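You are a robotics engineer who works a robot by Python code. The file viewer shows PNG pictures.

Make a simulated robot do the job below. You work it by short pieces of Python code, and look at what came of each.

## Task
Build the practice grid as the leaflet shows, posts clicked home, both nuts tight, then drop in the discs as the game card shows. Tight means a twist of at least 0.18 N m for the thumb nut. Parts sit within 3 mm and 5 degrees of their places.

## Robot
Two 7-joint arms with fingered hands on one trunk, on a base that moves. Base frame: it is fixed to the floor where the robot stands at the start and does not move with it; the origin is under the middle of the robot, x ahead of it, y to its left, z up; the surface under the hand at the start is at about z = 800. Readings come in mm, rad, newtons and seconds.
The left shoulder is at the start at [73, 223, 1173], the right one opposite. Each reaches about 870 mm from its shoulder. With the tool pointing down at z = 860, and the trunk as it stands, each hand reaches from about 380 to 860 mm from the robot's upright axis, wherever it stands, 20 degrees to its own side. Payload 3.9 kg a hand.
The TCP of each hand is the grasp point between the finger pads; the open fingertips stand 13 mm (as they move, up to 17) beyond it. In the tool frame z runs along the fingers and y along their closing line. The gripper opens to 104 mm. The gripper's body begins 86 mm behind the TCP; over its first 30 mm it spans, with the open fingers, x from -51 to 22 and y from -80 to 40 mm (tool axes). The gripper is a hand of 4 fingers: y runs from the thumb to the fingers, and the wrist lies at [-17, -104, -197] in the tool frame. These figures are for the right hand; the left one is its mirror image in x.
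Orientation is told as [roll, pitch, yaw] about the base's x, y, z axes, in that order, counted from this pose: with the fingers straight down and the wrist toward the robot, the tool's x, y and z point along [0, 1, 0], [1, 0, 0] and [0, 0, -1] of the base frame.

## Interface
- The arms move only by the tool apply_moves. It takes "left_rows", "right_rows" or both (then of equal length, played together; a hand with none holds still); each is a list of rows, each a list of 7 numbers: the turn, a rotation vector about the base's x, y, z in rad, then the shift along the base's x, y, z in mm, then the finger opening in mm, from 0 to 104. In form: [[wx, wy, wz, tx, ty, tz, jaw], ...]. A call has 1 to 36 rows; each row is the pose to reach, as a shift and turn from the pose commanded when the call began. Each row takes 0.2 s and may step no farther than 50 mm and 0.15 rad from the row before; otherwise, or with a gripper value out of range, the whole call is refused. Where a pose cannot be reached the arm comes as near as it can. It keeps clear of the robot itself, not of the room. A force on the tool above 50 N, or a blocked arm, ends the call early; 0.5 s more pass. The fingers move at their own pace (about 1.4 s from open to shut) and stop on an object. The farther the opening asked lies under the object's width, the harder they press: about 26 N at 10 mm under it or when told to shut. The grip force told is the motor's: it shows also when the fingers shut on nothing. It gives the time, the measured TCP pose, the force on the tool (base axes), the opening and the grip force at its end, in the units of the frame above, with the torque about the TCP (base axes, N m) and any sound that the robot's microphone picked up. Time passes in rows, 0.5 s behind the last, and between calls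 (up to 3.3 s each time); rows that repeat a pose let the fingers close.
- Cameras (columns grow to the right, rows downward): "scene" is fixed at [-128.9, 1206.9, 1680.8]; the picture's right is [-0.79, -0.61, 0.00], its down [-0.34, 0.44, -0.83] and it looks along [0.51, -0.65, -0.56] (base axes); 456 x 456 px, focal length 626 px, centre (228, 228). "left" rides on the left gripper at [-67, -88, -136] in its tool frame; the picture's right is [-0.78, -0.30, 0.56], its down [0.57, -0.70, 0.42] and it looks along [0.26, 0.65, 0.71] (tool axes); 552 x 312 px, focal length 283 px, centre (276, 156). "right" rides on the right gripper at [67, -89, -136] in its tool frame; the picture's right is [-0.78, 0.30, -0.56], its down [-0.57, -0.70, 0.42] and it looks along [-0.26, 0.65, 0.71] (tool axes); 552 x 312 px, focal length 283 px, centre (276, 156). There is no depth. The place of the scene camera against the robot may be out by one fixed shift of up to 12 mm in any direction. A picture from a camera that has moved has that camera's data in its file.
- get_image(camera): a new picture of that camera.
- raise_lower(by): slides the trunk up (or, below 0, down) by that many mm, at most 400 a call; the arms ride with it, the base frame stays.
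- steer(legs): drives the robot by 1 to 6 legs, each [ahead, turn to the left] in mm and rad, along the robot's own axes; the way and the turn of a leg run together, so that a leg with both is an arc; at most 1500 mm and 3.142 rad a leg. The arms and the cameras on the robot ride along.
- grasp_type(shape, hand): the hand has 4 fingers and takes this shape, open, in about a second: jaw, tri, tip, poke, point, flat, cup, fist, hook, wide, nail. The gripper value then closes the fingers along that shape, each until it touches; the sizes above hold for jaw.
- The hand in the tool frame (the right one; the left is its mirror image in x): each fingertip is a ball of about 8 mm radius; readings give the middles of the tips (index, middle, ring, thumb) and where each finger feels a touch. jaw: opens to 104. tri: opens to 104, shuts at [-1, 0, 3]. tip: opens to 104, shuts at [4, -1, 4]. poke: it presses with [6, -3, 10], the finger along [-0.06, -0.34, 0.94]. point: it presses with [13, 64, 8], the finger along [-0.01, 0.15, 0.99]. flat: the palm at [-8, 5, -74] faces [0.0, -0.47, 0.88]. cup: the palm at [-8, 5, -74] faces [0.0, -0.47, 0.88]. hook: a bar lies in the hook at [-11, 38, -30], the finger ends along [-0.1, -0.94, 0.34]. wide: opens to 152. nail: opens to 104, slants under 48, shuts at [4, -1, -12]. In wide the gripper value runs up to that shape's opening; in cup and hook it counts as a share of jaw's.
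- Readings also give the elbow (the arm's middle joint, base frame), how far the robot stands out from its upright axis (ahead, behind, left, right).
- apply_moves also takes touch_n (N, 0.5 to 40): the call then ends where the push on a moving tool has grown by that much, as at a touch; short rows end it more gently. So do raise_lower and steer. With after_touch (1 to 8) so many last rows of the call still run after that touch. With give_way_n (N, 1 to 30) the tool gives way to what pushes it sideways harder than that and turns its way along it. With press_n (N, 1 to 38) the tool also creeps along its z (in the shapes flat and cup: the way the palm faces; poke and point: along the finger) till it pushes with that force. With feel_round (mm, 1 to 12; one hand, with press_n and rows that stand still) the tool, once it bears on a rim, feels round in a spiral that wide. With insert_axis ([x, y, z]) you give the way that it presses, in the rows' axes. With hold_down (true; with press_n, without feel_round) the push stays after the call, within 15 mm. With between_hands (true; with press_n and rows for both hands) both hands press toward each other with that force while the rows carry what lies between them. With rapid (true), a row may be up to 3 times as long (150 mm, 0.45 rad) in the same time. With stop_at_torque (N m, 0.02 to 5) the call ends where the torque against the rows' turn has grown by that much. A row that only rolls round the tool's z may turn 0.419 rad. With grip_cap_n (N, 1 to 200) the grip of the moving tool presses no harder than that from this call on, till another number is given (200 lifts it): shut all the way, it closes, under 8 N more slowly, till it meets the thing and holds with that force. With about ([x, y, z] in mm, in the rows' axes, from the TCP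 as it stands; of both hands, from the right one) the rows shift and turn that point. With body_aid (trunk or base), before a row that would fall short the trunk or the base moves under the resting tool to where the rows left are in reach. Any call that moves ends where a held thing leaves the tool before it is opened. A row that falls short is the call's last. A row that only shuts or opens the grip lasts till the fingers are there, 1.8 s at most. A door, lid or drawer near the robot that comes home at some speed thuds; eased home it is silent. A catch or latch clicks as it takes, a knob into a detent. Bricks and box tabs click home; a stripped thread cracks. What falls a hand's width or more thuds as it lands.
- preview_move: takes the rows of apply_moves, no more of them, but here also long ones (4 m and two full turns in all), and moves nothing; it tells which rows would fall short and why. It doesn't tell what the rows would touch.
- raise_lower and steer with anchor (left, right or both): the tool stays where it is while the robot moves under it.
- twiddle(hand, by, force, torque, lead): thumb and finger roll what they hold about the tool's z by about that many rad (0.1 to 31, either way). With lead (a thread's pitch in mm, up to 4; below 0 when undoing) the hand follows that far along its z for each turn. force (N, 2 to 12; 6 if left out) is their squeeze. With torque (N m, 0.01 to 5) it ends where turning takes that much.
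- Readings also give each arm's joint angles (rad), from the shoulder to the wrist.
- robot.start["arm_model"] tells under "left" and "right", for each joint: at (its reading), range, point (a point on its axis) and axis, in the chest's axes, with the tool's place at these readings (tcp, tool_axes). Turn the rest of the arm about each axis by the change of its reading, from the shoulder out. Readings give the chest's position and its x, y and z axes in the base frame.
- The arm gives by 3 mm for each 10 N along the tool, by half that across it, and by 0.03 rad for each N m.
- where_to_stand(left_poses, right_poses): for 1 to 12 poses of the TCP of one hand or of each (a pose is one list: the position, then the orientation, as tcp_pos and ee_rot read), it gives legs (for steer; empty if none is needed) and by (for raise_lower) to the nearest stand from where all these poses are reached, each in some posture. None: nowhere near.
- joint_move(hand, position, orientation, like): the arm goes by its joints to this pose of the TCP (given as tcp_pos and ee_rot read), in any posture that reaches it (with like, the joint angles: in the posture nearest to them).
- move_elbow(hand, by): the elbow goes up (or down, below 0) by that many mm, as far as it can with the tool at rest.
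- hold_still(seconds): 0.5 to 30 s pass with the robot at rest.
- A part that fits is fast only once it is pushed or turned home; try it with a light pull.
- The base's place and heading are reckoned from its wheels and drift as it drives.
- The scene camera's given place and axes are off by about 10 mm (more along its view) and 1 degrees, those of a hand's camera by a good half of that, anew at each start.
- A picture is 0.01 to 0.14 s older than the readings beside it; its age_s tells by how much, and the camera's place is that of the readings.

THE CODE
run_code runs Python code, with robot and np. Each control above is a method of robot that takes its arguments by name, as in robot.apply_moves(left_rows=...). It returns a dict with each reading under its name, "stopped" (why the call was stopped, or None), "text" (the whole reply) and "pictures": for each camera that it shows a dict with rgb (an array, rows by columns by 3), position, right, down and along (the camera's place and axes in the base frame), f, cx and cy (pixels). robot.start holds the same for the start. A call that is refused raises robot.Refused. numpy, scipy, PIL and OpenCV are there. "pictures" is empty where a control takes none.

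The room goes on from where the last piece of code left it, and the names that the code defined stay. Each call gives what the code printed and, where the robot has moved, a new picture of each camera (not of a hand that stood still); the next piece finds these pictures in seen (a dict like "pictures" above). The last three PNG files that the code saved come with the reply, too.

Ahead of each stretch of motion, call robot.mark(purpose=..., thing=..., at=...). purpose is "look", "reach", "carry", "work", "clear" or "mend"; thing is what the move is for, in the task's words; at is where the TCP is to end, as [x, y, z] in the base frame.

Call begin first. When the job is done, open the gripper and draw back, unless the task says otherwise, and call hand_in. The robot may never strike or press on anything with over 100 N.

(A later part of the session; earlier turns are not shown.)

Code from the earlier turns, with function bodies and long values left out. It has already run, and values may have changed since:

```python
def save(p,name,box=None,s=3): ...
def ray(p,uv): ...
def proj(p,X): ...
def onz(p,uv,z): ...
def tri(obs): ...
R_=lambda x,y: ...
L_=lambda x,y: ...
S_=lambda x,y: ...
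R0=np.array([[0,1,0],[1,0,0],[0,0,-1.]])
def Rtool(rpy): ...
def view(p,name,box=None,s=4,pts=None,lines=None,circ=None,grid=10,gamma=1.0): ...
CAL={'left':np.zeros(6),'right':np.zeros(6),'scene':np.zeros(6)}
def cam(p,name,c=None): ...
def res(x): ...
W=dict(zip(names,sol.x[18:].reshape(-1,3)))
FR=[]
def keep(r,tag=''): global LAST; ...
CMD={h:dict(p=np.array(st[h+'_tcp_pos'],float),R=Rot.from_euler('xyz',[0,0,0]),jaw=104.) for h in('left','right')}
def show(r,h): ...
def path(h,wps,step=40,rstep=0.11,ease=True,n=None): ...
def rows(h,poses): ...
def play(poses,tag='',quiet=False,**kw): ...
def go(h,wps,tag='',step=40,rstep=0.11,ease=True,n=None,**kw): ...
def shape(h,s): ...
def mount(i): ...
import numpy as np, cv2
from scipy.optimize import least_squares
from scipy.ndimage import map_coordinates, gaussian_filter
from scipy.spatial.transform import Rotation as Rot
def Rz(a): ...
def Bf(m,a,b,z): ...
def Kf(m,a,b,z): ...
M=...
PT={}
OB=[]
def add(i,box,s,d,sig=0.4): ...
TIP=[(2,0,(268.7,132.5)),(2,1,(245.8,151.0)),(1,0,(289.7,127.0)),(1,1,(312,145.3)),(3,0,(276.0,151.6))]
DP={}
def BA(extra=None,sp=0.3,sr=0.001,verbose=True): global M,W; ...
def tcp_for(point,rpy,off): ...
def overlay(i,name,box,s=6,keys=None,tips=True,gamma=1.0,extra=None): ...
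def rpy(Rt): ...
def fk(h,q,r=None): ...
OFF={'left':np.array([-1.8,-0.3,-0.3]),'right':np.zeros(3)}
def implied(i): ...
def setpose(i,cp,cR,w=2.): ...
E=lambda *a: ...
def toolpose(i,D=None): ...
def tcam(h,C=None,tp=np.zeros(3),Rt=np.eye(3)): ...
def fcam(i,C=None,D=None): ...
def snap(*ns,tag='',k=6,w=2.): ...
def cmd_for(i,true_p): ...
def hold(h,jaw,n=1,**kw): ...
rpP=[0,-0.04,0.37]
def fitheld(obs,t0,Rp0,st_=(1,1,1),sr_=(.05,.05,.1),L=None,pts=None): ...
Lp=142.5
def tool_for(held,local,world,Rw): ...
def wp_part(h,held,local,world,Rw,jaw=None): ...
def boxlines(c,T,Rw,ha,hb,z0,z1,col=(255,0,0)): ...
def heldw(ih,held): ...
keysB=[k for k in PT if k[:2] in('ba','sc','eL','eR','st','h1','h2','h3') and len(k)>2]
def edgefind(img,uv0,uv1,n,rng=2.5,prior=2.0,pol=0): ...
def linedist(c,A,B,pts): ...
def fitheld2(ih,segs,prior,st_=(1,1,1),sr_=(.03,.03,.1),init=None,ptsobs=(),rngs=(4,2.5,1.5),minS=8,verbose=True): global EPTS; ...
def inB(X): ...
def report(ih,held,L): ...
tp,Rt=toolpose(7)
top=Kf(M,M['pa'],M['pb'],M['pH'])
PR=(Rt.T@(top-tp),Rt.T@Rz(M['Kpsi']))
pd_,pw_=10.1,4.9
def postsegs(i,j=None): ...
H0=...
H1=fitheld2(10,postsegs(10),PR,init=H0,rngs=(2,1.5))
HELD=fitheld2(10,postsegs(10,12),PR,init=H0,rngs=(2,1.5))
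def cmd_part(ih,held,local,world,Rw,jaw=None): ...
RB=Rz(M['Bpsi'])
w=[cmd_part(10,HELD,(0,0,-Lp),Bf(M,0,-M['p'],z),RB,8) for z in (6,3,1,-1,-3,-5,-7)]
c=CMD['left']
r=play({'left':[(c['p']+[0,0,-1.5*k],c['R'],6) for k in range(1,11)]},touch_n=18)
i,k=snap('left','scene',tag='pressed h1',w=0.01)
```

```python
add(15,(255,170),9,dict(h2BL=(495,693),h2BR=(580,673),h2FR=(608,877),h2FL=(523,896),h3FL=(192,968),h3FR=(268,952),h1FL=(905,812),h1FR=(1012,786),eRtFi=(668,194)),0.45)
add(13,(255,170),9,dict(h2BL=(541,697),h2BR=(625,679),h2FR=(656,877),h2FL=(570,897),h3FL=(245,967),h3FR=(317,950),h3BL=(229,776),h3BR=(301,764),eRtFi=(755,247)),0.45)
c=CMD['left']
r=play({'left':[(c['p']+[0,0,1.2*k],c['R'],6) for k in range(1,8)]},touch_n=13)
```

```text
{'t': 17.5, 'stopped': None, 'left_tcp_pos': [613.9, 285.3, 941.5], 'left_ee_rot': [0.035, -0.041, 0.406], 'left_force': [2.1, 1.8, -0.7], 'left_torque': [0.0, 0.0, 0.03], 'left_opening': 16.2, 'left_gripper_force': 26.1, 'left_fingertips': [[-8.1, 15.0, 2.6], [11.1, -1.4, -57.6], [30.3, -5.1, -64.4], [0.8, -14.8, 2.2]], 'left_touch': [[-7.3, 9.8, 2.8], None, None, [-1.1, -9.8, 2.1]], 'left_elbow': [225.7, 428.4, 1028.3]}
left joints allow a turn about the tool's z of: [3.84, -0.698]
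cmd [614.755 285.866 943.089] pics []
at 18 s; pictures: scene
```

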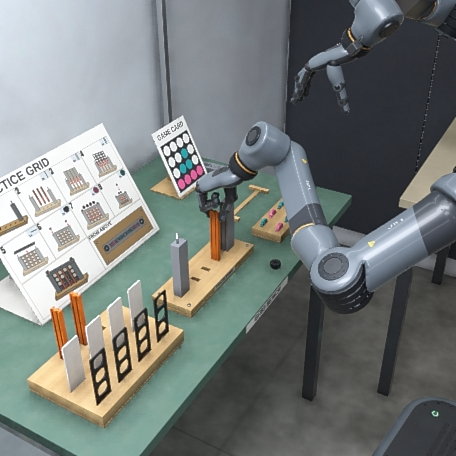

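```python
c=CMD['left']
r=play({'left':[(c['p']+[0,0,2.0*k],c['R'],6) for k in range(1,3)]})
s=BA(sp=0.8,sr=0.002)
```

```text
{'t': 18.3, 'stopped': None, 'left_tcp_pos': [614.9, 286.7, 941.4], 'left_ee_rot': [0.039, -0.037, 0.407], 'left_force': [1.0, -1.3, -8.8], 'left_torque': [0.06, 0.0, 0.0], 'left_opening': 16.0, 'left_gripper_force': 26.3, 'left_fingertips': [[-8.1, 15.0, 2.6], [11.1, -1.4, -57.6], [30.3, -5.1, -64.4], [-0.6, -14.8, 2.2]], 'left_touch': [[-7.7, 10.2, 3.0], None, None, [-1.3, -9.5, 1.9]], 'left_elbow': [224.3, 429.4, 1028.6]}
left joints allow a turn about the tool's z of: [3.84, -0.698]
cmd [614.755 285.866 947.089] pics []
cost 81.8783694437723 600
left [-0.606 -0.28  -0.025] [-4.683  3.271  1.589]
right [-0.132  0.368  0.073] [-0.905  7.98  -3.244]
scene [ 1.2   -0.127  0.389] [12.3    7.831 -1.231]
{'Bx': 608.0, 'By': 327.8, 'Bz': 822.5, 'Bpsi': 0.135, 'La': 50.2, 'Lb': 139.8, 'p': 43.6, 'ha': 10.6, 'hb': 5.2, 'e0': 82.3, 'e1': 114.8, 'ea': 9.9, 'H': 130.8, 'sb': 103.0, 'sH': 156.8, 'sa_': 37.9, 'sb_': 127.9, 'Kx': 506.0, 'Ky': 520.2, 'Kz': 830.1, 'Kpsi': 0.137, 'KA': 175.9, 'KB': 249.9, 'pa': 150.9, 'pb': 75.3, 'pp': 49.7, 'pH': 118.7, 'pw': 5.2, 'pd': 10.5, 'wa': 85.4, 'wb': 35.3, 'ww': 19.1, 'wH': 104.3, 'wt': 1.1, 'ka': 25.5, 'kb': 35.5, 'kH': 103.5, 'kp': 60.1}
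{'barnear': [839.5, -116.6, 812.6], 'cardTL': [971.3, 110.1, 978.3], 'cardTR': [987.5, -38.0, 980.3], 'drackBL': [626.8, 122.2, 819.3], 'drackBRt': [651.9, -83.6, 824.7], 'drackFL': [545.9, 115.5, 821.0], 'leafBL': [769.1, 666.5, 804.7], 'leafBR': [824.4, 249.5, 806.1], 'lf1': [833.3, 446.0, 867.3], 'lf2': [808.7, 442.7, 823.7], 'lf3': [830.6, 276.5, 824.4], 'lf4': [823.0, 428.6, 845.8], 'lf5': [841.4, 294.6, 845.4], 'lf6': [855.2, 279.7, 867.3], 'nut': [500.4, 203.6, 816.0]}
{1: [-0.13, -0.22, -0.1, -0.16, -0.04, -0.02], 2: [-0.52, 1.82, 1.07, -0.41, -0.24, 1.16], 3: [-1.39, 2.14, -0.25, -0.47, -0.09, 0.15], 5: [-0.11, -0.57, 0.24, -0.08, -0.61, -0.66], 7: [-0.71, 0.42, 0.29, -0.47, -0.39, -0.54], 8: [0.3, -0.41, -0.48, 0.47, 0.28, -0.03], 10: [1.17, -1.32, -0.12, 0.37, 0.61, -0.63], 13: [1.98, -0.19, -0.03, 0.12, 0.68, 0.57], 15: [0.63, -0.29, -0.44, 0.19, 0.22, 0.24]}
outl [(3, 'p2tFL', [-1.5, 1.1]), (2, 'studL', [-1.0, 0.1])]
at 18 s; pictures: scene
```

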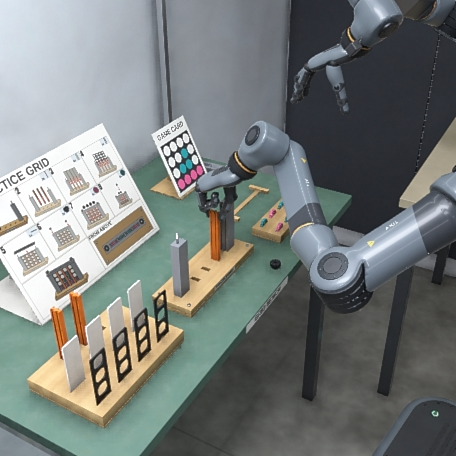

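```python
for i in (8,10,13,15):
    tc=FR[i]['r']['left_touch'];print([HELD[1].T@(np.array(tc[j])-HELD[0]) for j in (0,3)])
print(HELD, PR)
tp,Rt=toolpose(7);print(tp-FR[7]['cmd'][0],[toolpose(i)[0]-FR[i]['cmd'][0] for i in (2,3,5,8,10,13)])
```

```text
[array([ 12.588,  -0.463, -14.481]), array([ -7.237,   0.358, -13.135])]
[array([ 12.656,  -1.062, -14.608]), array([ -7.842,  -0.721, -13.806])]
[array([ 13.285,  -0.668, -14.87 ]), array([ -7.562,  -0.515, -14.388])]
[array([ 13.075,  -0.319, -14.659]), array([ -7.177,  -0.547, -13.477])]
(array([ -2.199,  -1.582, -11.613]), array([[-0.27 ,  0.962,  0.038],
       [ 0.962,  0.269,  0.042],
       [ 0.03 ,  0.048, -0.998]])) (array([ -3.367,  -0.549, -10.623]), array([[-0.23 ,  0.973,  0.001],
       [ 0.972,  0.23 ,  0.038],
       [ 0.037,  0.01 , -0.999]]))
[-1.78  -1.778 -1.292] [array([-1.309, -0.389,  1.013]), array([-2.499,  0.196,  0.023]), array([-2.166, -1.506, -1.216]), array([-0.624,  0.278,  0.514]), array([-0.608,  1.373, -1.816]), array([-1.564,  0.445,  0.815])]
at 18 s; pictures: none, as the robot has not moved
```

```python
TOUCH=[]  # (frame, mean touch point in tool, fn(m)->(point, normal), sigma)
tm=np.mean([np.array(FR[i]['r']['left_touch'][j]) for i in (8,10,13,15) for j in (0,3)],0);print(tm)
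TOUCH.append((15,tm,lambda m:(Bf(m,0,0,0),Rz(m['Bpsi'])[:,0]),0.5))
TOUCH.append((7,tm,lambda m:(Kf(m,m['pa'],0,0),Rz(m['Kpsi'])[:,0]),0.8))
def BA(extra=None,sp=0.8,sr=0.002,verbose=1,tipsig=3.0):
    global M,W
    mk=list(M);free=sorted({k for i,k,uv,s in OB if k not in PT and sum(o[1]==k for o in OB)>1})
    obs=[o for o in OB if o[1] in PT or o[1] in free]
    allf=sorted({o[0] for o in obs});fr=[i for i in allf if FR[i]['n']!='scene']
    X0=[W[k] if k in W else tri([(fcam(i),uv) for i,kk,uv,s in OB if kk==k])[0] for k in free]
    x0=np.r_[np.concatenate([CAL[n] for n in CAL]),[M[k] for k in mk],np.ravel(X0),np.concatenate([DP.get(i,np.zeros(6)) for i in fr])]
    keys=sorted({o[1] for o in obs});ki={k:j for j,k in enumerate(keys)}
    obs.sort(key=lambda o:o[0]);grp={i:(np.array([ki[o[1]] for o in obs if o[0]==i]),np.array([o[2] for o in obs if o[0]==i]),np.array([o[3] for o in obs if o[0]==i])) for i in allf}
    def un(x):
        C={n:x[6*i:6*i+6] for i,n in enumerate(CAL)};m=dict(zip(mk,x[18:18+len(mk)]));o=18+len(mk)
        X=dict(zip(free,x[o:o+3*len(free)].reshape(-1,3)));D=dict(zip(fr,x[o+3*len(free):].reshape(-1,6)))
        return C,m,X,D
    cache={}
    def res(x):
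        C,m,X,D=un(x);kb=x[18:18+len(mk)+3*len(free)].tobytes()
        if kb not in cache: cache[kb]=np.array([PT[k](m) if k in PT else X[k] for k in keys])
        PP=cache[kb];cs={}
        for i in allf:
            kk=(i,C[FR[i]['n']].tobytes(),D[i].tobytes() if i in D else 0)
            if kk not in cache: cache[kk]=fcam(i,C,D)
            cs[i]=cache[kk]
        r=[((proj(cs[i],PP[grp[i][0]])-grp[i][1])/grp[i][2][:,None]).ravel() for i in allf]
        for i,j,uv in TIP:
            r.append((proj(tcam(FR[i]['n'],C),np.array(FR[i]['r'][FR[i]['n']+'_fingertips'][j]))-uv)/tipsig)
        for i,tt,fn,sg in TOUCH:
            tp,Rt=toolpose(i,D);a,n=fn(m);r.append([(tp+Rt@tt-a)@n/sg])
        for h in('left','right'): r+=[C[h][:3]/0.01,C[h][3:]/5]
        r+=[C['scene'][:3]/0.015,C['scene'][3:]/10]
        for d in D.values(): r+=[d[:3]/sr,d[3:]/sp]
        r.append(np.array([(m[k]-M[k])/30 for k in mk]))
        if extra: r.append(np.array(extra(m,X,C)))
        return np.concatenate(r)
    s=least_squares(res,x0,x_scale='jac',loss='soft_l1',f_scale=1.5,max_nfev=25)
    C,m,X,D=un(s.x);CAL.update(C);M=m;W.update(X);DP.update(D)
    if verbose:
        print('cost',s.cost,len(s.fun))
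        for n in CAL: print(n,np.degrees(CAL[n][:3]),CAL[n][3:])
        print({k:round(float(v),3 if 'psi' in k else 1) for k,v in M.items()})
        if verbose>1: print({k:np.round(v,1).tolist() for k,v in X.items()})
        print({i:np.round(np.r_[d[:3]*1000,d[3:]],1).tolist() for i,d in list(D.items())[-8:]})
        print('outl',[(o[0],o[1],np.round(s.fun[2*j:2*j+2]*o[3],1).tolist()) for j,o in enumerate(obs) if np.linalg.norm(s.fun[2*j:2*j+2])>2.5])
    return s
s=BA(verbose=2)
print([(i,np.round(toolpose(i)[0]-FR[i]['cmd'][0],1)) for i in (2,3,5,7,8,10,13)])
tp,Rt=toolpose(7);top=Kf(M,M['pa'],M['pb'],M['pH']);PR=(Rt.T@(top-tp),Rt.T@Rz(M['Kpsi']));print(PR[0],PR[1].T@(tm-PR[0]))
```

```text
[-3.95   0.313  2.6  ]
cost 78.24601837610052 602
left [-0.548 -0.297 -0.019] [-4.217  2.819  2.317]
right [-0.101  0.394  0.123] [-0.981  8.069 -2.29 ]
scene [ 1.218 -0.117  0.431] [11.433  8.161  0.048]
{'Bx': 609.0, 'By': 327.6, 'Bz': 822.2, 'Bpsi': 0.134, 'La': 50.2, 'Lb': 139.7, 'p': 43.5, 'ha': 10.6, 'hb': 5.2, 'e0': 82.3, 'e1': 114.7, 'ea': 9.9, 'H': 130.6, 'sb': 102.9, 'sH': 156.5, 'sa_': 37.9, 'sb_': 127.9, 'Kx': 507.1, 'Ky': 520.0, 'Kz': 829.8, 'Kpsi': 0.137, 'KA': 175.9, 'KB': 249.8, 'pa': 151.0, 'pb': 75.3, 'pp': 49.7, 'pH': 118.6, 'pw': 5.2, 'pd': 10.5, 'wa': 85.4, 'wb': 35.2, 'ww': 19.1, 'wH': 104.2, 'wt': 1.1, 'ka': 25.5, 'kb': 35.5, 'kH': 103.4, 'kp': 60.1}
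{'barnear': [840.1, -116.7, 812.4], 'cardTL': [972.0, 109.7, 978.1], 'cardTR': [988.2, -38.4, 980.1], 'drackBL': [627.7, 122.1, 818.9], 'drackBRt': [652.6, -83.6, 824.5], 'drackFL': [546.8, 115.4, 820.6], 'leafBL': [770.3, 666.1, 804.5], 'leafBR': [825.3, 249.1, 805.9], 'lf1': [834.3, 445.5, 867.1], 'lf2': [809.8, 442.3, 823.5], 'lf3': [831.5, 276.1, 824.2], 'lf4': [824.0, 428.2, 845.6], 'lf5': [842.3, 294.3, 845.2], 'lf6': [856.1, 279.3, 867.1], 'nut': [501.3, 203.4, 815.5]}
{2: [-0.6, 1.0, 1.0, -0.6, 0.1, 0.7], 3: [-1.0, 2.5, -0.2, -0.3, -0.1, 0.2], 5: [-0.1, -0.2, 0.2, 0.2, -0.8, -0.5], 7: [-0.8, 0.5, 0.3, -0.2, -0.5, -0.6], 8: [0.2, -0.5, -0.5, 0.6, 0.1, -0.0], 10: [1.0, -1.3, -0.1, 0.3, 0.5, -0.6], 13: [2.0, -0.1, 0.0, 0.1, 0.6, 0.5], 15: [0.6, -0.4, -0.4, 0.1, 0.0, 0.3]}
outl [(2, 'studL', [-1.0, -0.0]), (3, 'p2tFL', [-1.5, 1.1])]
[(2, array([-1.5, -0. ,  0.5])), (3, array([-2.3,  0.2,  0.1])), (5, array([-1.9, -1.7, -1. ])), (7, array([-1.6, -1.9, -1.3])), (8, array([-0.5,  0.1,  0.5])), (10, array([-0.7,  1.3, -1.8])), (13, array([-1.6,  0.3,  0.8]))]
[-3.446  1.192 -9.133] [ -0.306  -0.58  -11.758]
at 18 s; pictures: none, as the robot has not moved
```

```python
G1=FR[7]['cmd'][0].copy();bK=Rz(M['Kpsi'])[:,1];aK=Rz(M['Kpsi'])[:,0]
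def next_post(k):
    c=CMD['left']
    robot.mark(purpose='clear',thing='post',at=(c['p']+[0,0,45]).tolist())
    r=play({'left':[(c['p']+[0,0,-3],c['R'],36)]},quiet=True)
    g=G1+bK*M['pp']*(k-1)+aK*0.7+[0,0,-1]
    robot.mark(purpose='reach',thing=['','first','second','third'][k]+' post',at=g.tolist())
    c=CMD['left']
    ps=path('left',[(c['p']+[0,0,35],None,36),(np.r_[c['p'][:2]+[8,35],1006],None,36),(np.r_[g[:2]+[0,-50],1000],rpP,36),(g+[0,0,35],rpP,36),(g+[0,0,12],rpP,35)],step=38,ease=False)
    ps+=[(g+[0,0,3],E(*rpP),34),(g,E(*rpP),34),(g,E(*rpP),8),(g,E(*rpP),8)]
    r=play({'left':ps})
    i=snap('left',tag='grip post');
    return i
ig=next_post(2)
overlay(ig,'a.png',(230,140,450,312),6,[k for k in PT if k[:2] in('p1','p2','p3','ra')])
```

```text
{'t': 24.1, 'stopped': None, 'left_tcp_pos': [638.9, 667.4, 940.9], 'left_ee_rot': [0.0, -0.04, 0.369], 'left_force': [-0.1, 0.0, 0.8], 'left_mean force': [0.02, -0.48, 0.19], 'left_torque': [-0.03, -0.03, 0.02], 'left_opening': 12.8, 'left_gripper_force': 16.0, 'left_fingertips': [[-7.4, 14.4, 4.1], [11.4, -2.8, -53.2], [30.1, -8.1, -60.5], [2.0, -16.3, 1.5]], 'left_touch': [[-7.4, 9.1, 4.3], None, None, [-0.2, -10.1, 3.1]], 'left_elbow': [232.6, 457.3, 1093.7]}
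left joints allow a turn about the tool's z of: [0.349, -1.222]
cmd [639.856 669.273 939.498] pics []
frames {'left': 17}
at 24 s; pictures: scene, left, a.png
```

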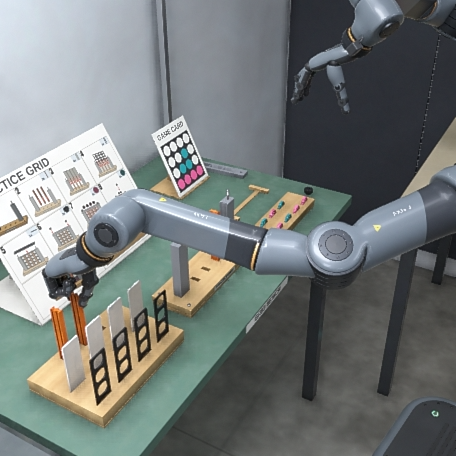

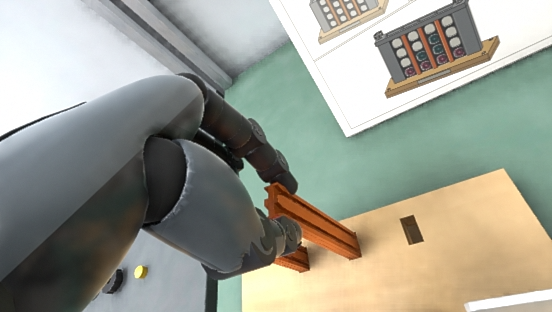

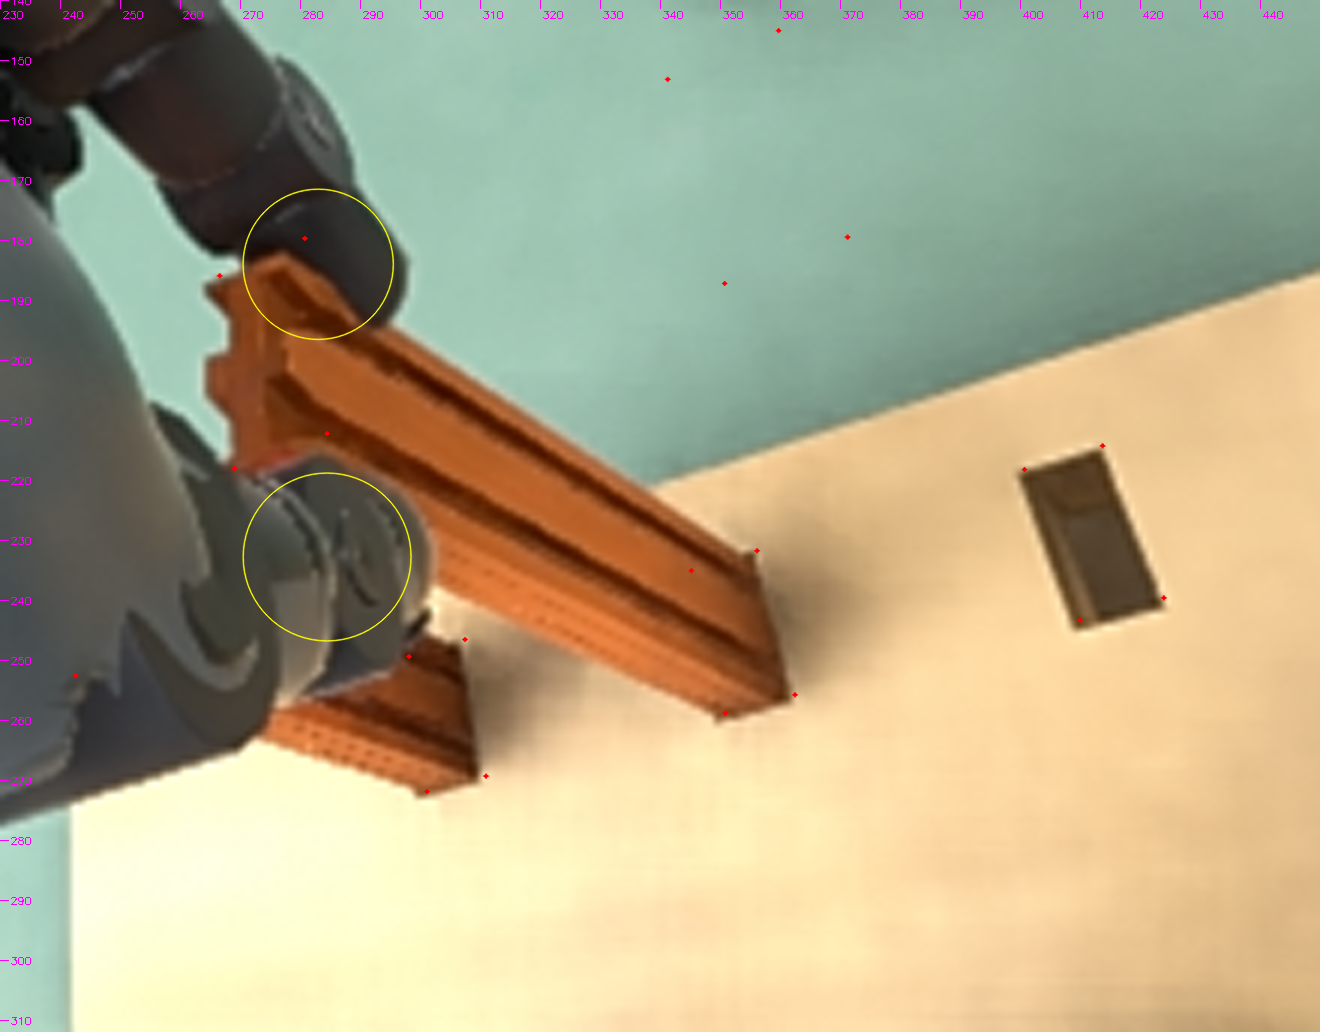

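```python
add(17,(230,140),6,dict(p1bBL=(1017,475),p1bBR=(1104,447),p1bFR=(1166,607),p1bFL=(1075,633),p2bFL=(717,723),p2bFR=(793,701),p2bBR=(754,551),p3bFL=(417,798),p3bFR=(481,781),p3bBR=(460,645)),0.6)
Lp=142.5
HELD=fitheld2(10,postsegs(10,12),PR,init=None,rngs=(3,2,1.5),st_=(.7,1,1));report(10,HELD,Lp)
OFF['left']=np.array([-1.5,-0.2,-0.3])
def carry_post(k):
    c=CMD['left'];b=(k-2)*M['p'];RB=Rz(M['Bpsi'])
    ps=path('left',[(c['p']+[0,0,42],None,2)],step=14,ease=False)
    w=[cmd_part(10,HELD,(0,0,-Lp),Bf(M,*x),RB,2) for x in((42,200,58),(36,105,52),(14,b+14,32),(0,b,10))]
    sv=dict(CMD['left']);CMD['left']=dict(p=ps[-1][0],R=ps[-1][1],jaw=2)
    ps+=path('left',[(c['p']+[0,0,58],None,2)]+w,step=38);CMD['left']=sv
    robot.mark(purpose='carry',thing=['','first','second','third'][k]+' post',at=w[-1][0].tolist())
    play({'left':ps})
    return snap('left','scene',tag='over hole')
i,j=carry_post(2)
overlay(i,'a.png',(255,110,552,312),4,keysB,extra=boxlines(fcam(i),*heldw(i,HELD),pd_,pw_,0,-Lp,(0,0,255)))
```

```text
held [-1.263  0.897  0.989] [-2.139 -0.262 -2.5  ] edge res [(10, 12, 0.09), (10, 10, -0.19), (10, 8, 0.02), (10, 5, 0.18), (10, 3, -0.13), (10, 3, 0.06), (10, 2, 0.01), (12, 10, -0.5), (12, 10, 0.11), (12, 3, -0.03)]
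top in B [  1.511 -40.726 155.347] foot in B [  2.6   -42.644  12.864] tilt deg (about a,b,z) [-0.767 -0.444 -0.902]
{'t': 27.5, 'stopped': None, 'left_tcp_pos': [608.3, 327.1, 968.1], 'left_ee_rot': [0.038, -0.041, 0.41], 'left_force': [1.3, 0.6, -0.3], 'left_torque': [-0.02, 0.0, -0.01], 'left_opening': 12.9, 'left_gripper_force': 26.1, 'left_fingertips': [[-8.0, 12.8, 3.9], [10.8, -2.5, -56.9], [30.3, -5.2, -63.9], [-0.6, -16.6, 3.1]], 'left_touch': [[-6.2, 8.4, 4.9], None, None, [-2.4, -11.0, 2.8]], 'left_elbow': [214.1, 446.9, 1042.6]}
left joints allow a turn about the tool's z of: [3.84, -0.698]
cmd [608.807 328.829 966.431] pics []
frames {'left': 18, 'scene': 19}
at 28 s; pictures: scene, left, a.png
```

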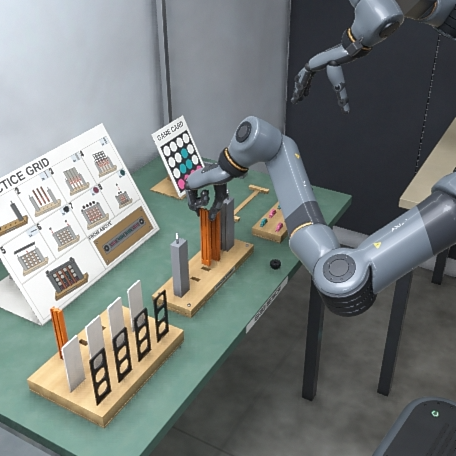

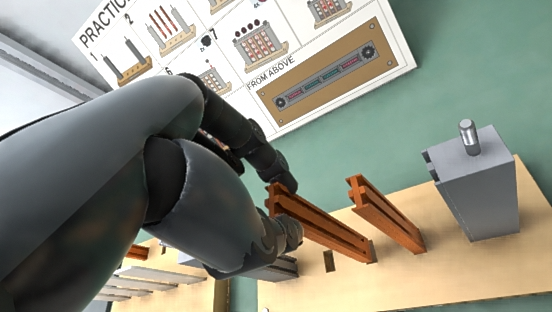

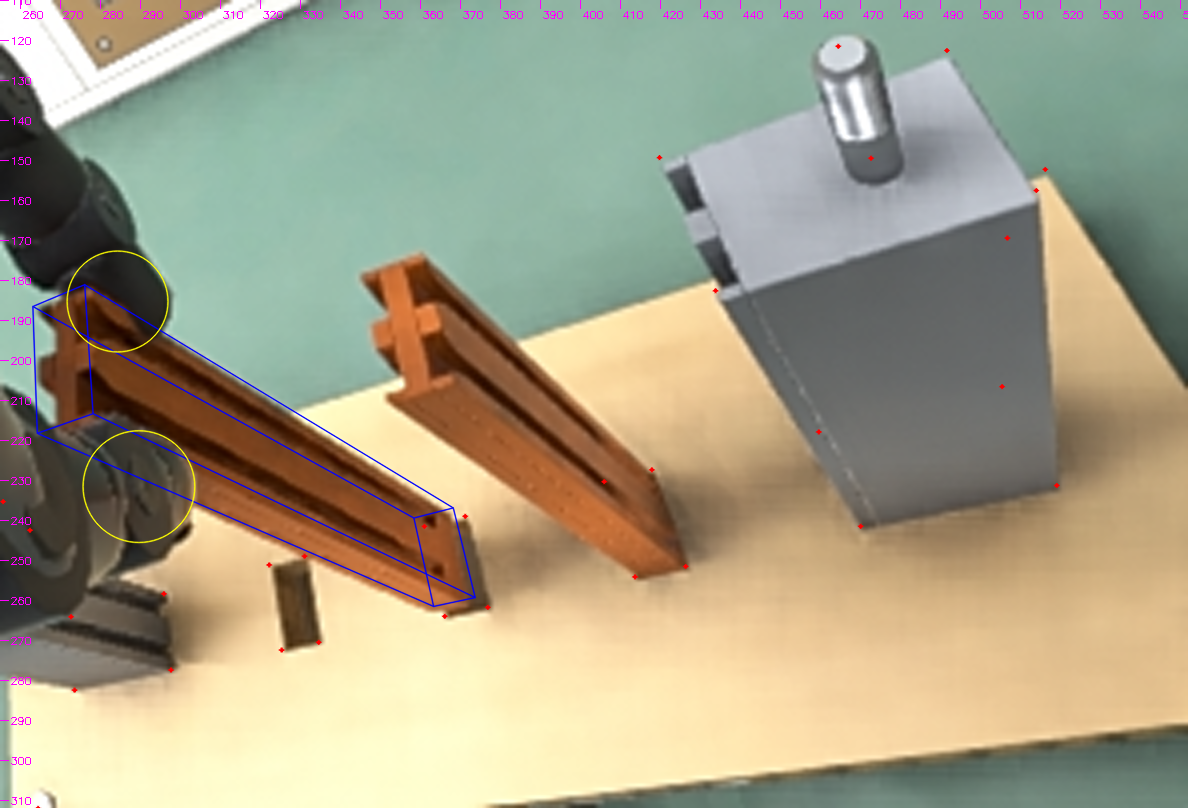

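```python
BOXES=[]  # in B: (lo,hi)
def scene_boxes():
    m=M;bx=[]
    for sg in(1,-1):
        b0,b1=sorted((sg*m['e0'],sg*m['e1']));bx.append(((-m['ea'],b0,0),(m['ea'],b1,m['H'])))
        bx.append(((-3.5,sg*m['sb']-3.5,m['H']),(3.5,sg*m['sb']+3.5,m['sH'])))
    for k in PLACED: bx.append(((-10,(k-2)*m['p']-5,0),(10,(k-2)*m['p']+5,m['H'])))
    return bx+BOXES
PLACED=[1]
def hits(o,X,lo,hi,g=0.0):
    d=X-o;lo=np.array(lo,float)-g;hi=np.array(hi,float)+g
    with np.errstate(divide='ignore',invalid='ignore'):
        t1=(lo-o)/d;t2=(hi-o)/d
    tn=np.minimum(t1,t2).max(-1);tf=np.maximum(t1,t2).min(-1)
    return (tn<tf)&(tn<1-4/np.linalg.norm(d,axis=-1))&(tf>0)
def base_edges():
    m=M;S=[]
    La,Lb=m['La'],m['Lb']
    S+=[((La,-Lb,0),(La,Lb,0),-1),((La,-Lb,0),(-La,-Lb,0),-1),((La,Lb,0),(-La,Lb,0),-1),((-La,-Lb,0),(-La,Lb,0),-1)]
    for k in(1,2,3):
        b=(k-2)*m['p'];ha,hb=m['ha'],m['hb']
        if k not in PLACED: S+=[((ha,b-hb,0),(ha,b+hb,0),-1),((-ha,b-hb,0),(-ha,b+hb,0),-1),((ha,b-hb,0),(-ha,b-hb,0),-1),((ha,b+hb,0),(-ha,b+hb,0),-1)]
    for n,sg in((0,1),(2,-1)):
        e0,e1,ea,H=sg*m['e0'],sg*m['e1'],m['ea'],m['H']
        S+=[((ea,e0+sg*4,H),(ea,e1,H),n),((-ea,e0+sg*4,H),(-ea,e1,H),n),((ea,e1,H),(-ea,e1,H),n),((-ea,e1,0),(-ea,e1,H),n),((-ea,e0,0),(-ea,e0,H),n),((-ea,e0,0),(-ea,e1,0),n),((ea,e1,0),(ea,e1,H),n)]
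    return S
def handmask(h,uv):
    u=uv[...,0] if h=='left' else 552-uv[...,0];v=uv[...,1]
    return (u<312)&(v>60+np.maximum(0,u-200)*0.8)&(v<292)|(u<200)
def locate(i,heldbox=None,edges=None,verbose=True,sp=1.0,sr=0.002,rngs=(4,2,1.5),mask=None):
    f=FR[i];img=f['p']['rgb'].astype(float);x=DP.get(i,np.zeros(6)).copy();bx=scene_boxes()
    edges=base_edges() if edges is None else edges
    for rng in rngs:
        c=fcam(i,None,{i:x});o=inB(c['position']);E_=[]
        for A,B,own in edges:
            A=np.array(A,float);B=np.array(B,float);Aw,Bw=Bf(M,*A),Bf(M,*B)
            if min((Aw-c['position'])@c['along'],(Bw-c['position'])@c['along'])<30: continue
            n=int(np.linalg.norm(proj(c,Aw)-proj(c,Bw))/3)
            if n<2: continue
            ts=(np.arange(n)+.5)/n;ts=ts[(ts*n>.7)&((1-ts)*n>.7)] if n>3 else ts[(ts>.2)&(ts<.8)];X=A+ts[:,None]*(B-A);Xw=Aw+ts[:,None]*(Bw-Aw);uv=proj(c,Xw)
            ok=(uv[:,0]>5)&(uv[:,0]<547)&(uv[:,1]>5)&(uv[:,1]<307)&~(handmask(f['n'],uv) if mask is None else mask(uv))
            for q,(lo,hi) in enumerate(bx): ok&=~hits(o,X,lo,hi,-0.5 if q==own else 2.5)
            if heldbox is not None:
                (t,R),lo,hi=heldbox;tp,Rt=toolpose(i,{i:x});T=tp+Rt@t;Rw=Rt@R
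                ok&=~hits(Rw.T@(c['position']-T),(Xw-T)@Rw,lo,hi,3)
            d=proj(c,Bw)-proj(c,Aw);d/=np.linalg.norm(d);e=[]
            for p_ in uv[ok][::max(1,ok.sum()//12)]:
                e+=[p for p,g in edgefind(img,p_-1.5*d,p_+1.5*d,1,rng,rng*.8) if g>10]
            if e: E_.append((Aw,Bw,np.array(e)))
        def res(x):
            c=fcam(i,None,{i:x})
            return np.concatenate([x[:3]/sr,x[3:]/sp]+[linedist(c,A,B,e)/(0.3*np.sqrt(len(e))) for A,B,e in E_])
        x=least_squares(res,x,x_scale='jac',loss='soft_l1').x
    DP[i]=x;c=fcam(i)
    if verbose: print('locate',i,np.round(np.r_[x[:3]*1000,x[3:]],1),'true-cmd',np.round(toolpose(i)[0]-f['cmd'][0],1),[(len(e),round(float(np.median(linedist(c,A,B,e))),1)) for A,B,e in E_])
PB=((-10,-5,-Lp),(10,5,0))
locate(18,(HELD,)+PB)
def post_prior(ig,k):
    tp,Rt=toolpose(ig);top=Kf(M,M['pa'],M['pb']+(k-1)*M['pp'],M['pH']);return (Rt.T@(top-tp),Rt.T@Rz(M['Kpsi']))
s=BA(verbose=0);locate(18,(HELD,)+PB)
PR=post_prior(17,2);print(PR[0],HELD[0])
H2=fitheld2(18,postsegs(18,19),PR,init=HELD,rngs=(3,2,1.5),st_=(1,1,1));report(18,H2,Lp)
overlay(18,'a.png',(255,170,395,280),9,keysB,extra=boxlines(fcam(18),*heldw(18,H2),pd_,pw_,0,-Lp,(0,0,255)))
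```

```text
locate 18 [ 0.5  0.7  1.3  0.3 -0.   1.6] true-cmd [-0.8 -0.8  2.7] [(14, -0.2), (16, 0.1), (4, -0.0), (17, 0.5), (1, 0.1), (4, -0.0), (5, -0.0), (7, -0.6), (22, 0.4), (11, 0.2), (21, 0.4), (20, -0.2), (14, 0.3)]
locate 18 [0.4 0.7 1.2 0.3 0.  1.6] true-cmd [-0.8 -0.7  2.7] [(14, -0.2), (16, 0.1), (4, -0.0), (17, 0.5), (1, 0.1), (4, -0.0), (5, -0.0), (7, -0.6), (22, 0.4), (11, 0.2), (21, 0.4), (20, -0.2), (14, 0.3)]
[-3.79  -0.556 -8.991] [ -2.281   0.209 -10.159]
held [ 0.647  2.58  -0.643] [-3.385  0.926 -4.943] edge res [(18, 12, 0.44), (18, 10, -0.14), (18, 8, 0.16), (18, 6, -0.66), (18, 3, 0.59), (18, 3, -0.41), (18, 2, -0.22), (19, 10, -0.29), (19, 10, 0.47), (19, 3, 0.46)]
top in B [ -0.138  -0.901 155.277] foot in B [-3.971 -4.082 12.864] tilt deg (about a,b,z) [-1.311  1.515 -2.349]
at 28 s; pictures: a.png
```

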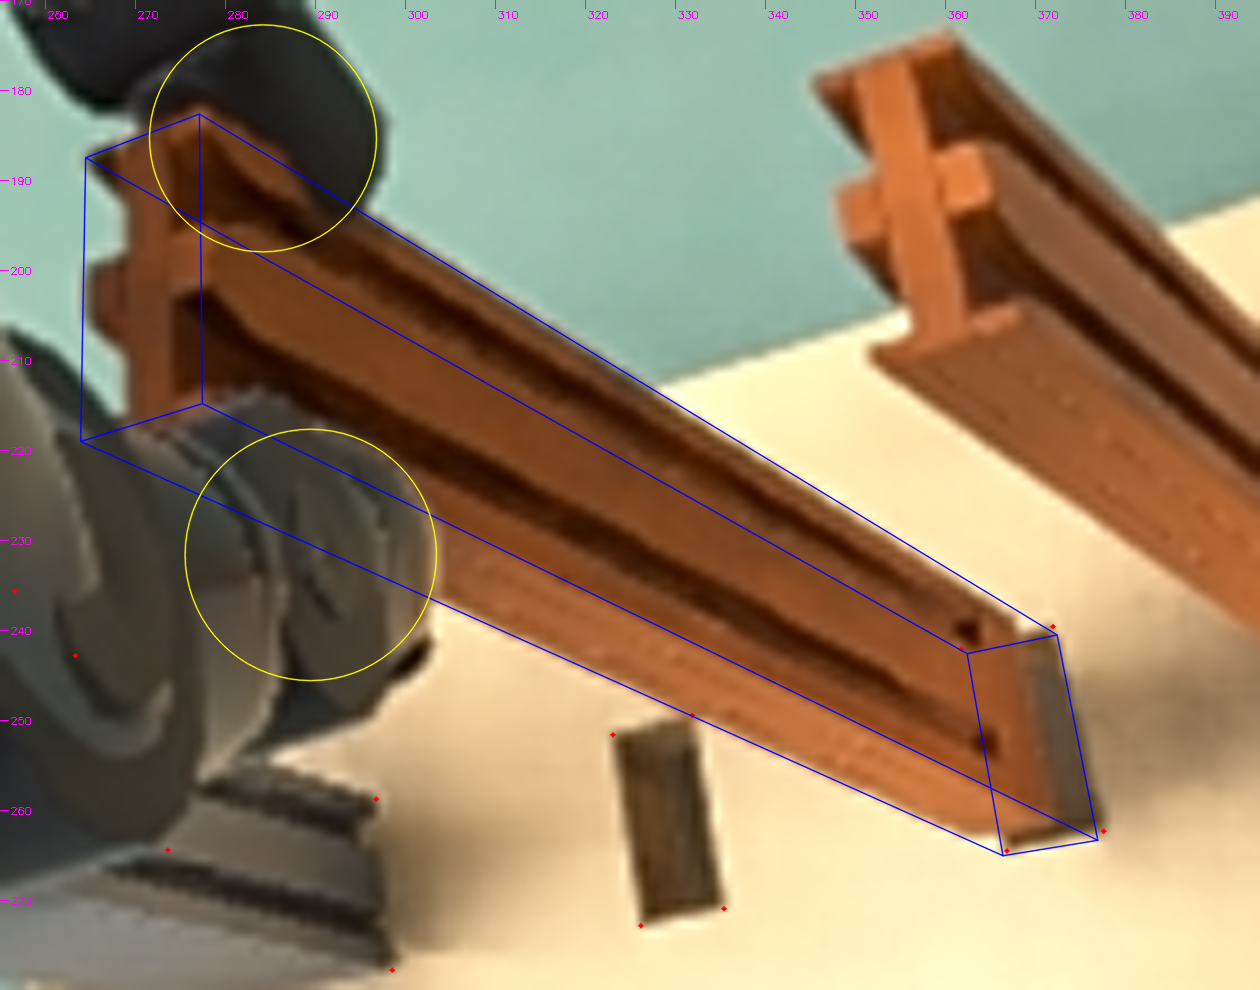

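```python
def postfit(i,j,PR,BR,FR_,init):
    S=postsegs(i,j);S=[s for q,s in enumerate(S) if q not in(3,4,9)]
    return fitheld2(i,S,PR,init=init,ptsobs=[(i,(pd_,-pw_,-Lp),np.array(BR),.25),(i,(-pd_,-pw_,-Lp),np.array(FR_),.25)],rngs=(2.5,1.5,1.2))
H2=postfit(18,19,(HELD[0]+[-0.5,-1,0.5],PR[1]),(367.8,238.6),(372.8,261.2),HELD);report(18,H2,Lp)
overlay(18,'a.png',(255,170,395,280),9,keysB,extra=boxlines(fcam(18),*heldw(18,H2),pd_,pw_,0,-Lp,(0,0,255)))
overlay(19,'c.png',(180,185,240,285),12,keysB,extra=boxlines(fcam(19),*heldw(18,H2),pd_,pw_,0,-Lp,(0,0,255)))
```

```text
held [-0.498 -0.265  1.086] [-1.395 -0.458 -4.2  ] edge res [(18, 12, 0.1), (18, 10, -0.19), (18, 8, 0.2), (18, 3, -0.05), (18, 2, -0.07), (19, 10, -0.38), (19, 10, 0.0)]
top in B [ -1.658  -2.983 157.605] foot in B [-2.039 -1.203 15.117] tilt deg (about a,b,z) [ 0.713  0.163 -1.64 ]
at 28 s; pictures: a.png, c.png
```

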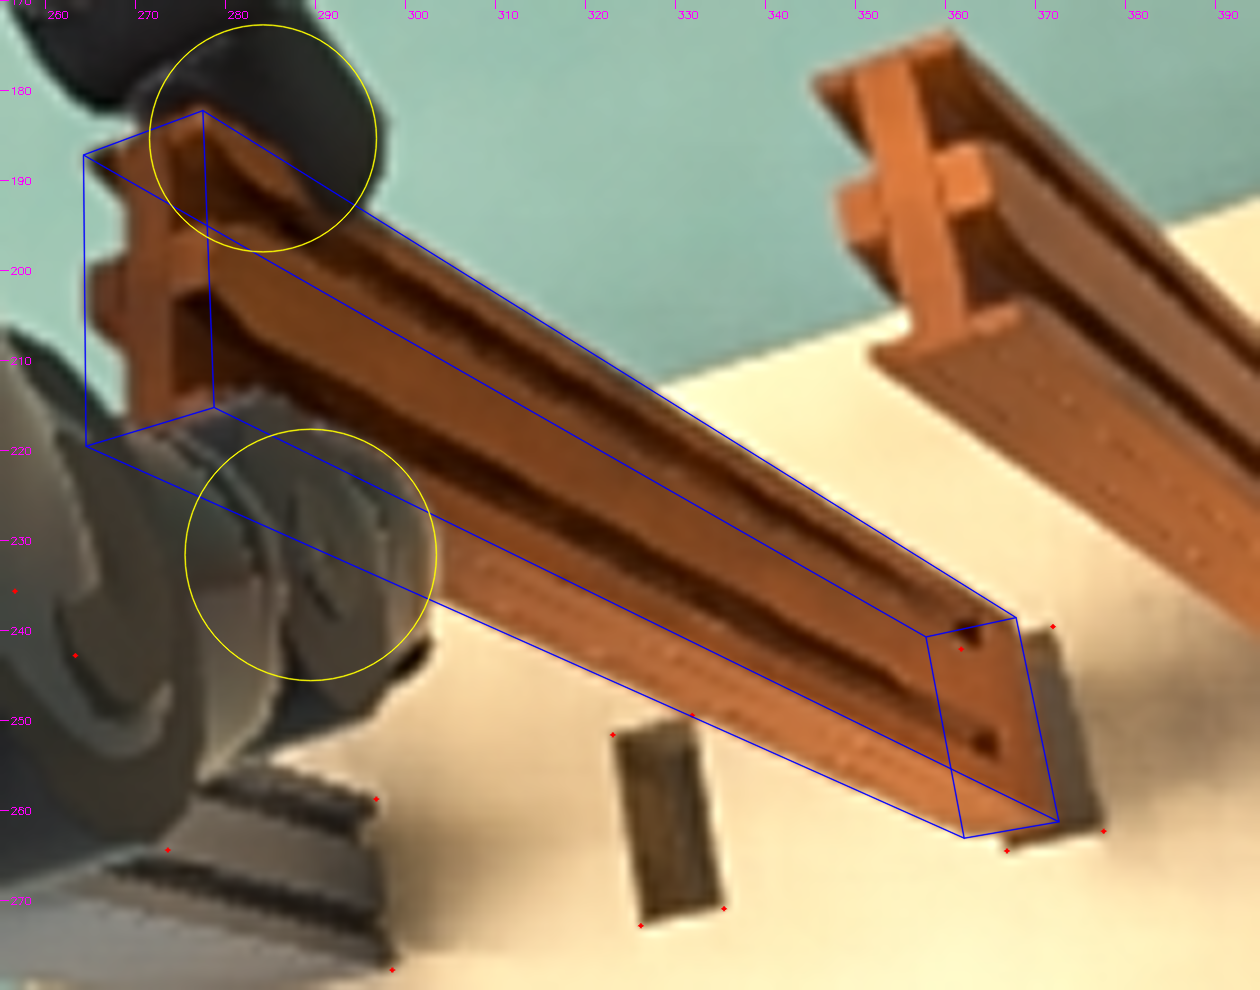

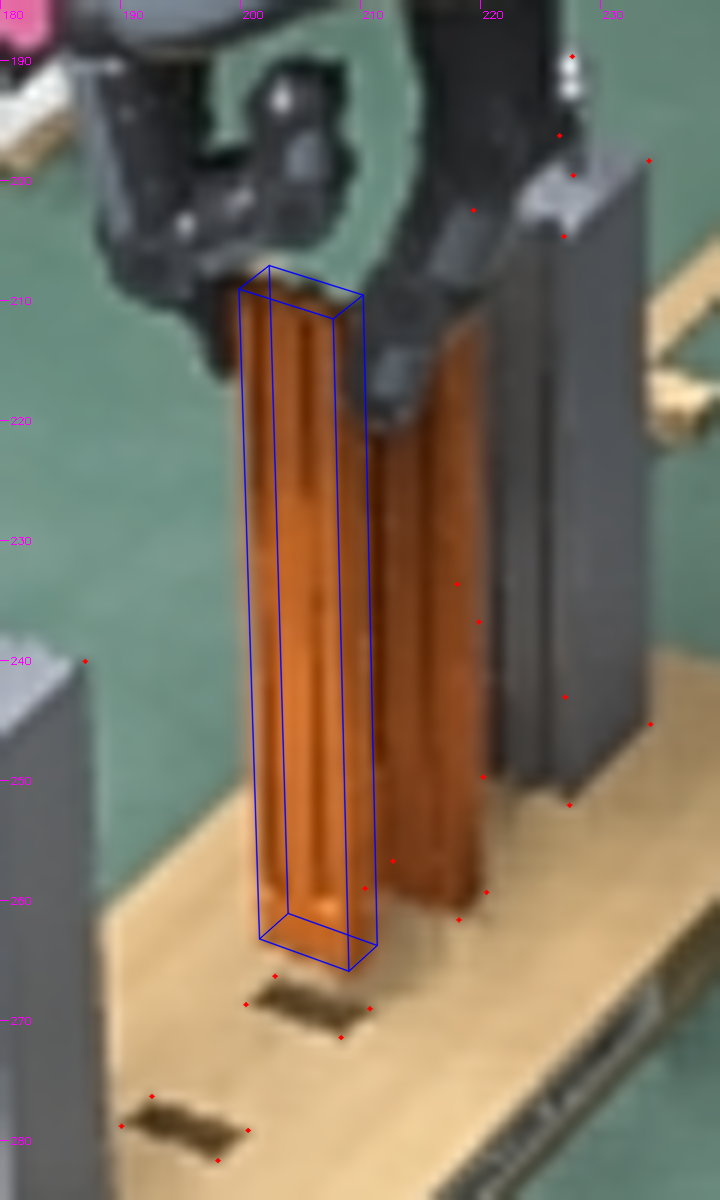

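```python
def seat_post(i,H,k,da=0,db=0):
    RB=Rz(M['Bpsi']);b=(k-2)*M['p'];nm=['','first','second','third'][k]+' post'
    w=[cmd_part(i,H,(0,0,-Lp),Bf(M,da,b+db,z),RB,2) for z in (9,5,2.5,0,-2,-4)]
    robot.mark(purpose='carry',thing=nm,at=w[-1][0].tolist())
    r=play({'left':w},touch_n=3)
    if r['stopped'] or r['left_force'][2]>2.5: return False
    c=CMD['left']
    robot.mark(purpose='work',thing=nm,at=(c['p']+[0,0,-10]).tolist())
    z=np.arange(c['p'][2]-2,934,-2.)
    r=play({'left':[(np.r_[c['p'][:2],zz],c['R'],2) for zz in z]},touch_n=18)
    if 'heard' not in r['text']: return False
    c=CMD['left'];z0=r['left_tcp_pos'][2]
    r=play({'left':[(np.r_[c['p'][:2],zz],c['R'],2) for zz in np.linspace(c['p'][2],z0+4.5,5)[1:]]})
    return True
print(seat_post(18,H2,2,-0.3,-0.3))
i,j=snap('left','scene',w=0.01)
overlay(i,'a.png',(255,110,552,312),4,keysB)
```

```text
{'t': 29.1, 'stopped': "stopped in row 5 (left hand): the force on the tool changed by as much as was asked; the commanded pose now lies on the row's line, as far along as the tool got", 'left_tcp_pos': [607.6, 329.6, 956.0], 'left_ee_rot': [0.021, -0.044, 0.438], 'left_force': [-0.5, -0.1, 0.6], 'left_torque': [-0.01, 0.03, -0.01], 'left_opening': 12.7, 'left_gripper_force': 26.0, 'left_fingertips': [[-8.0, 12.8, 3.9], [10.8, -2.5, -56.9], [30.3, -5.2, -63.9], [-0.6, -16.2, 2.4]], 'left_touch': [[-6.8, 8.1, 3.6], None, None, [-1.4, -11.6, 2.3]], 'left_elbow': [203.9, 445.0, 1036.5]}
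left joints allow a turn about the tool's z of: [3.84, -1.92] | stopped in row 5 (left hand): the force on the tool changed by as much as was asked; the commanded pose now lies on the row's line, as far along as the tool got
cmd [607.6 329.6 956. ] pics []
False
frames {'left': 20, 'scene': 21}
at 29 s; pictures: scene, left, a.png
```

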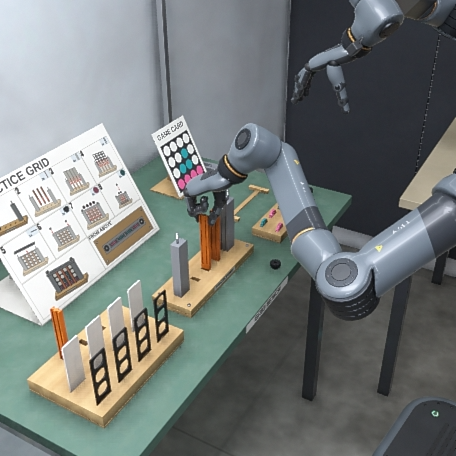

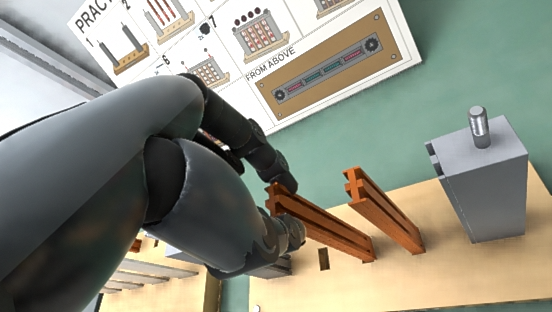

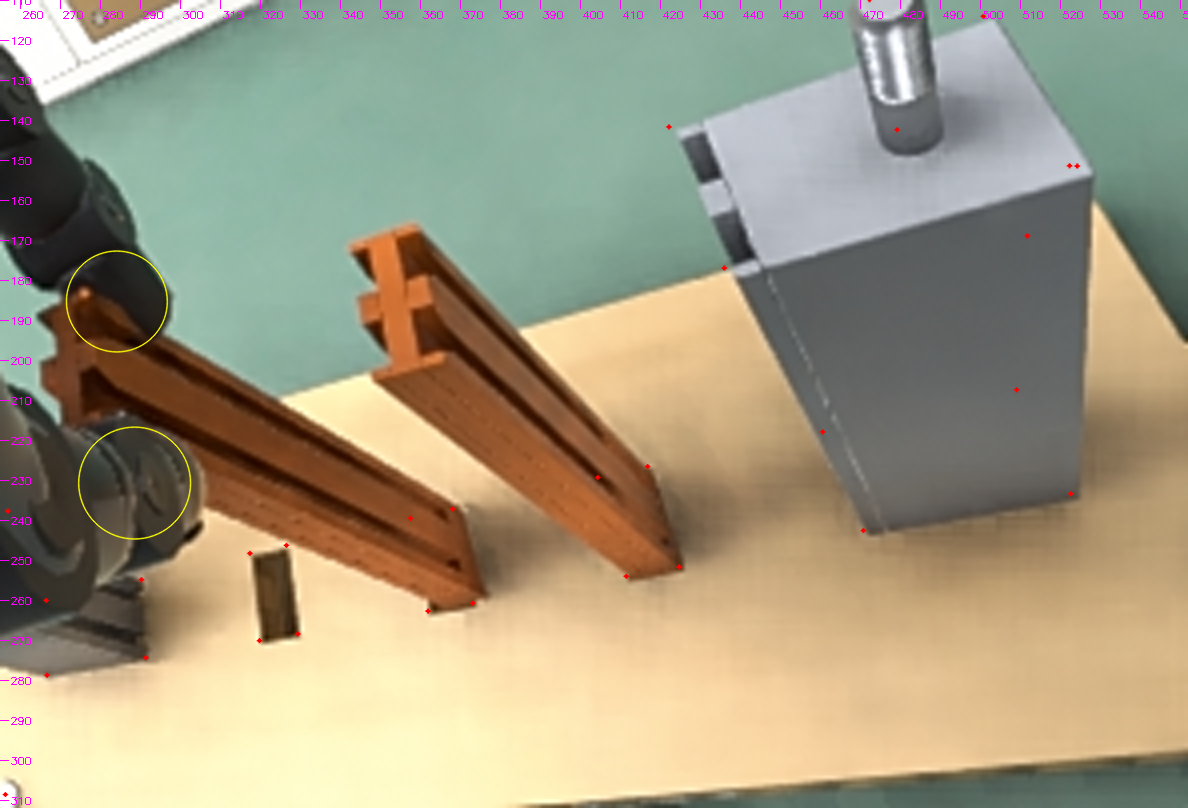

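```python
locate(20,(H2,)+PB)
overlay(20,'a.png',(345,225,395,275),20,keysB)
overlay(21,'c.png',(185,240,225,285),20,keysB)
print(FR[20]['r']['left_joint angles'],FR[18]['r']['left_joint angles'],toolpose(20)[0],toolpose(18)[0],rpy(toolpose(20)[1]),rpy(toolpose(18)[1]))
print([cmd_part(18,H2,(0,0,-Lp),Bf(M,-.3,-.3,z),RB,2)[0] for z in (0,-2)],CMD['left']['R'].as_euler('xyz'))
```

```text
locate 20 [-1.2  0.9  1.3  0.9  0.8 -0.2] true-cmd [0.4 1.9 0.1] [(17, -0.3), (7, 0.1), (4, 0.2), (13, 0.6), (1, 0.1), (4, -0.0), (5, 0.0), (8, -0.7), (13, 0.5), (12, 0.2), (11, 0.5), (22, -0.1), (15, 0.3)]
[0.45, 0.972, -0.4, 1.962, 0.494, -1.536, 1.059] [0.48, 0.981, -0.401, 1.97, 0.52, -1.562, 1.033] [608.005 331.546 956.127] [608.013 328.088 969.156] [ 0.02  -0.044  0.441] [ 0.038 -0.041  0.412]
[array([609.733, 331.55 , 951.283]), array([609.733, 331.55 , 949.283])] [ 0.024 -0.039  0.44 ]
at 29 s; pictures: a.png, c.png
```

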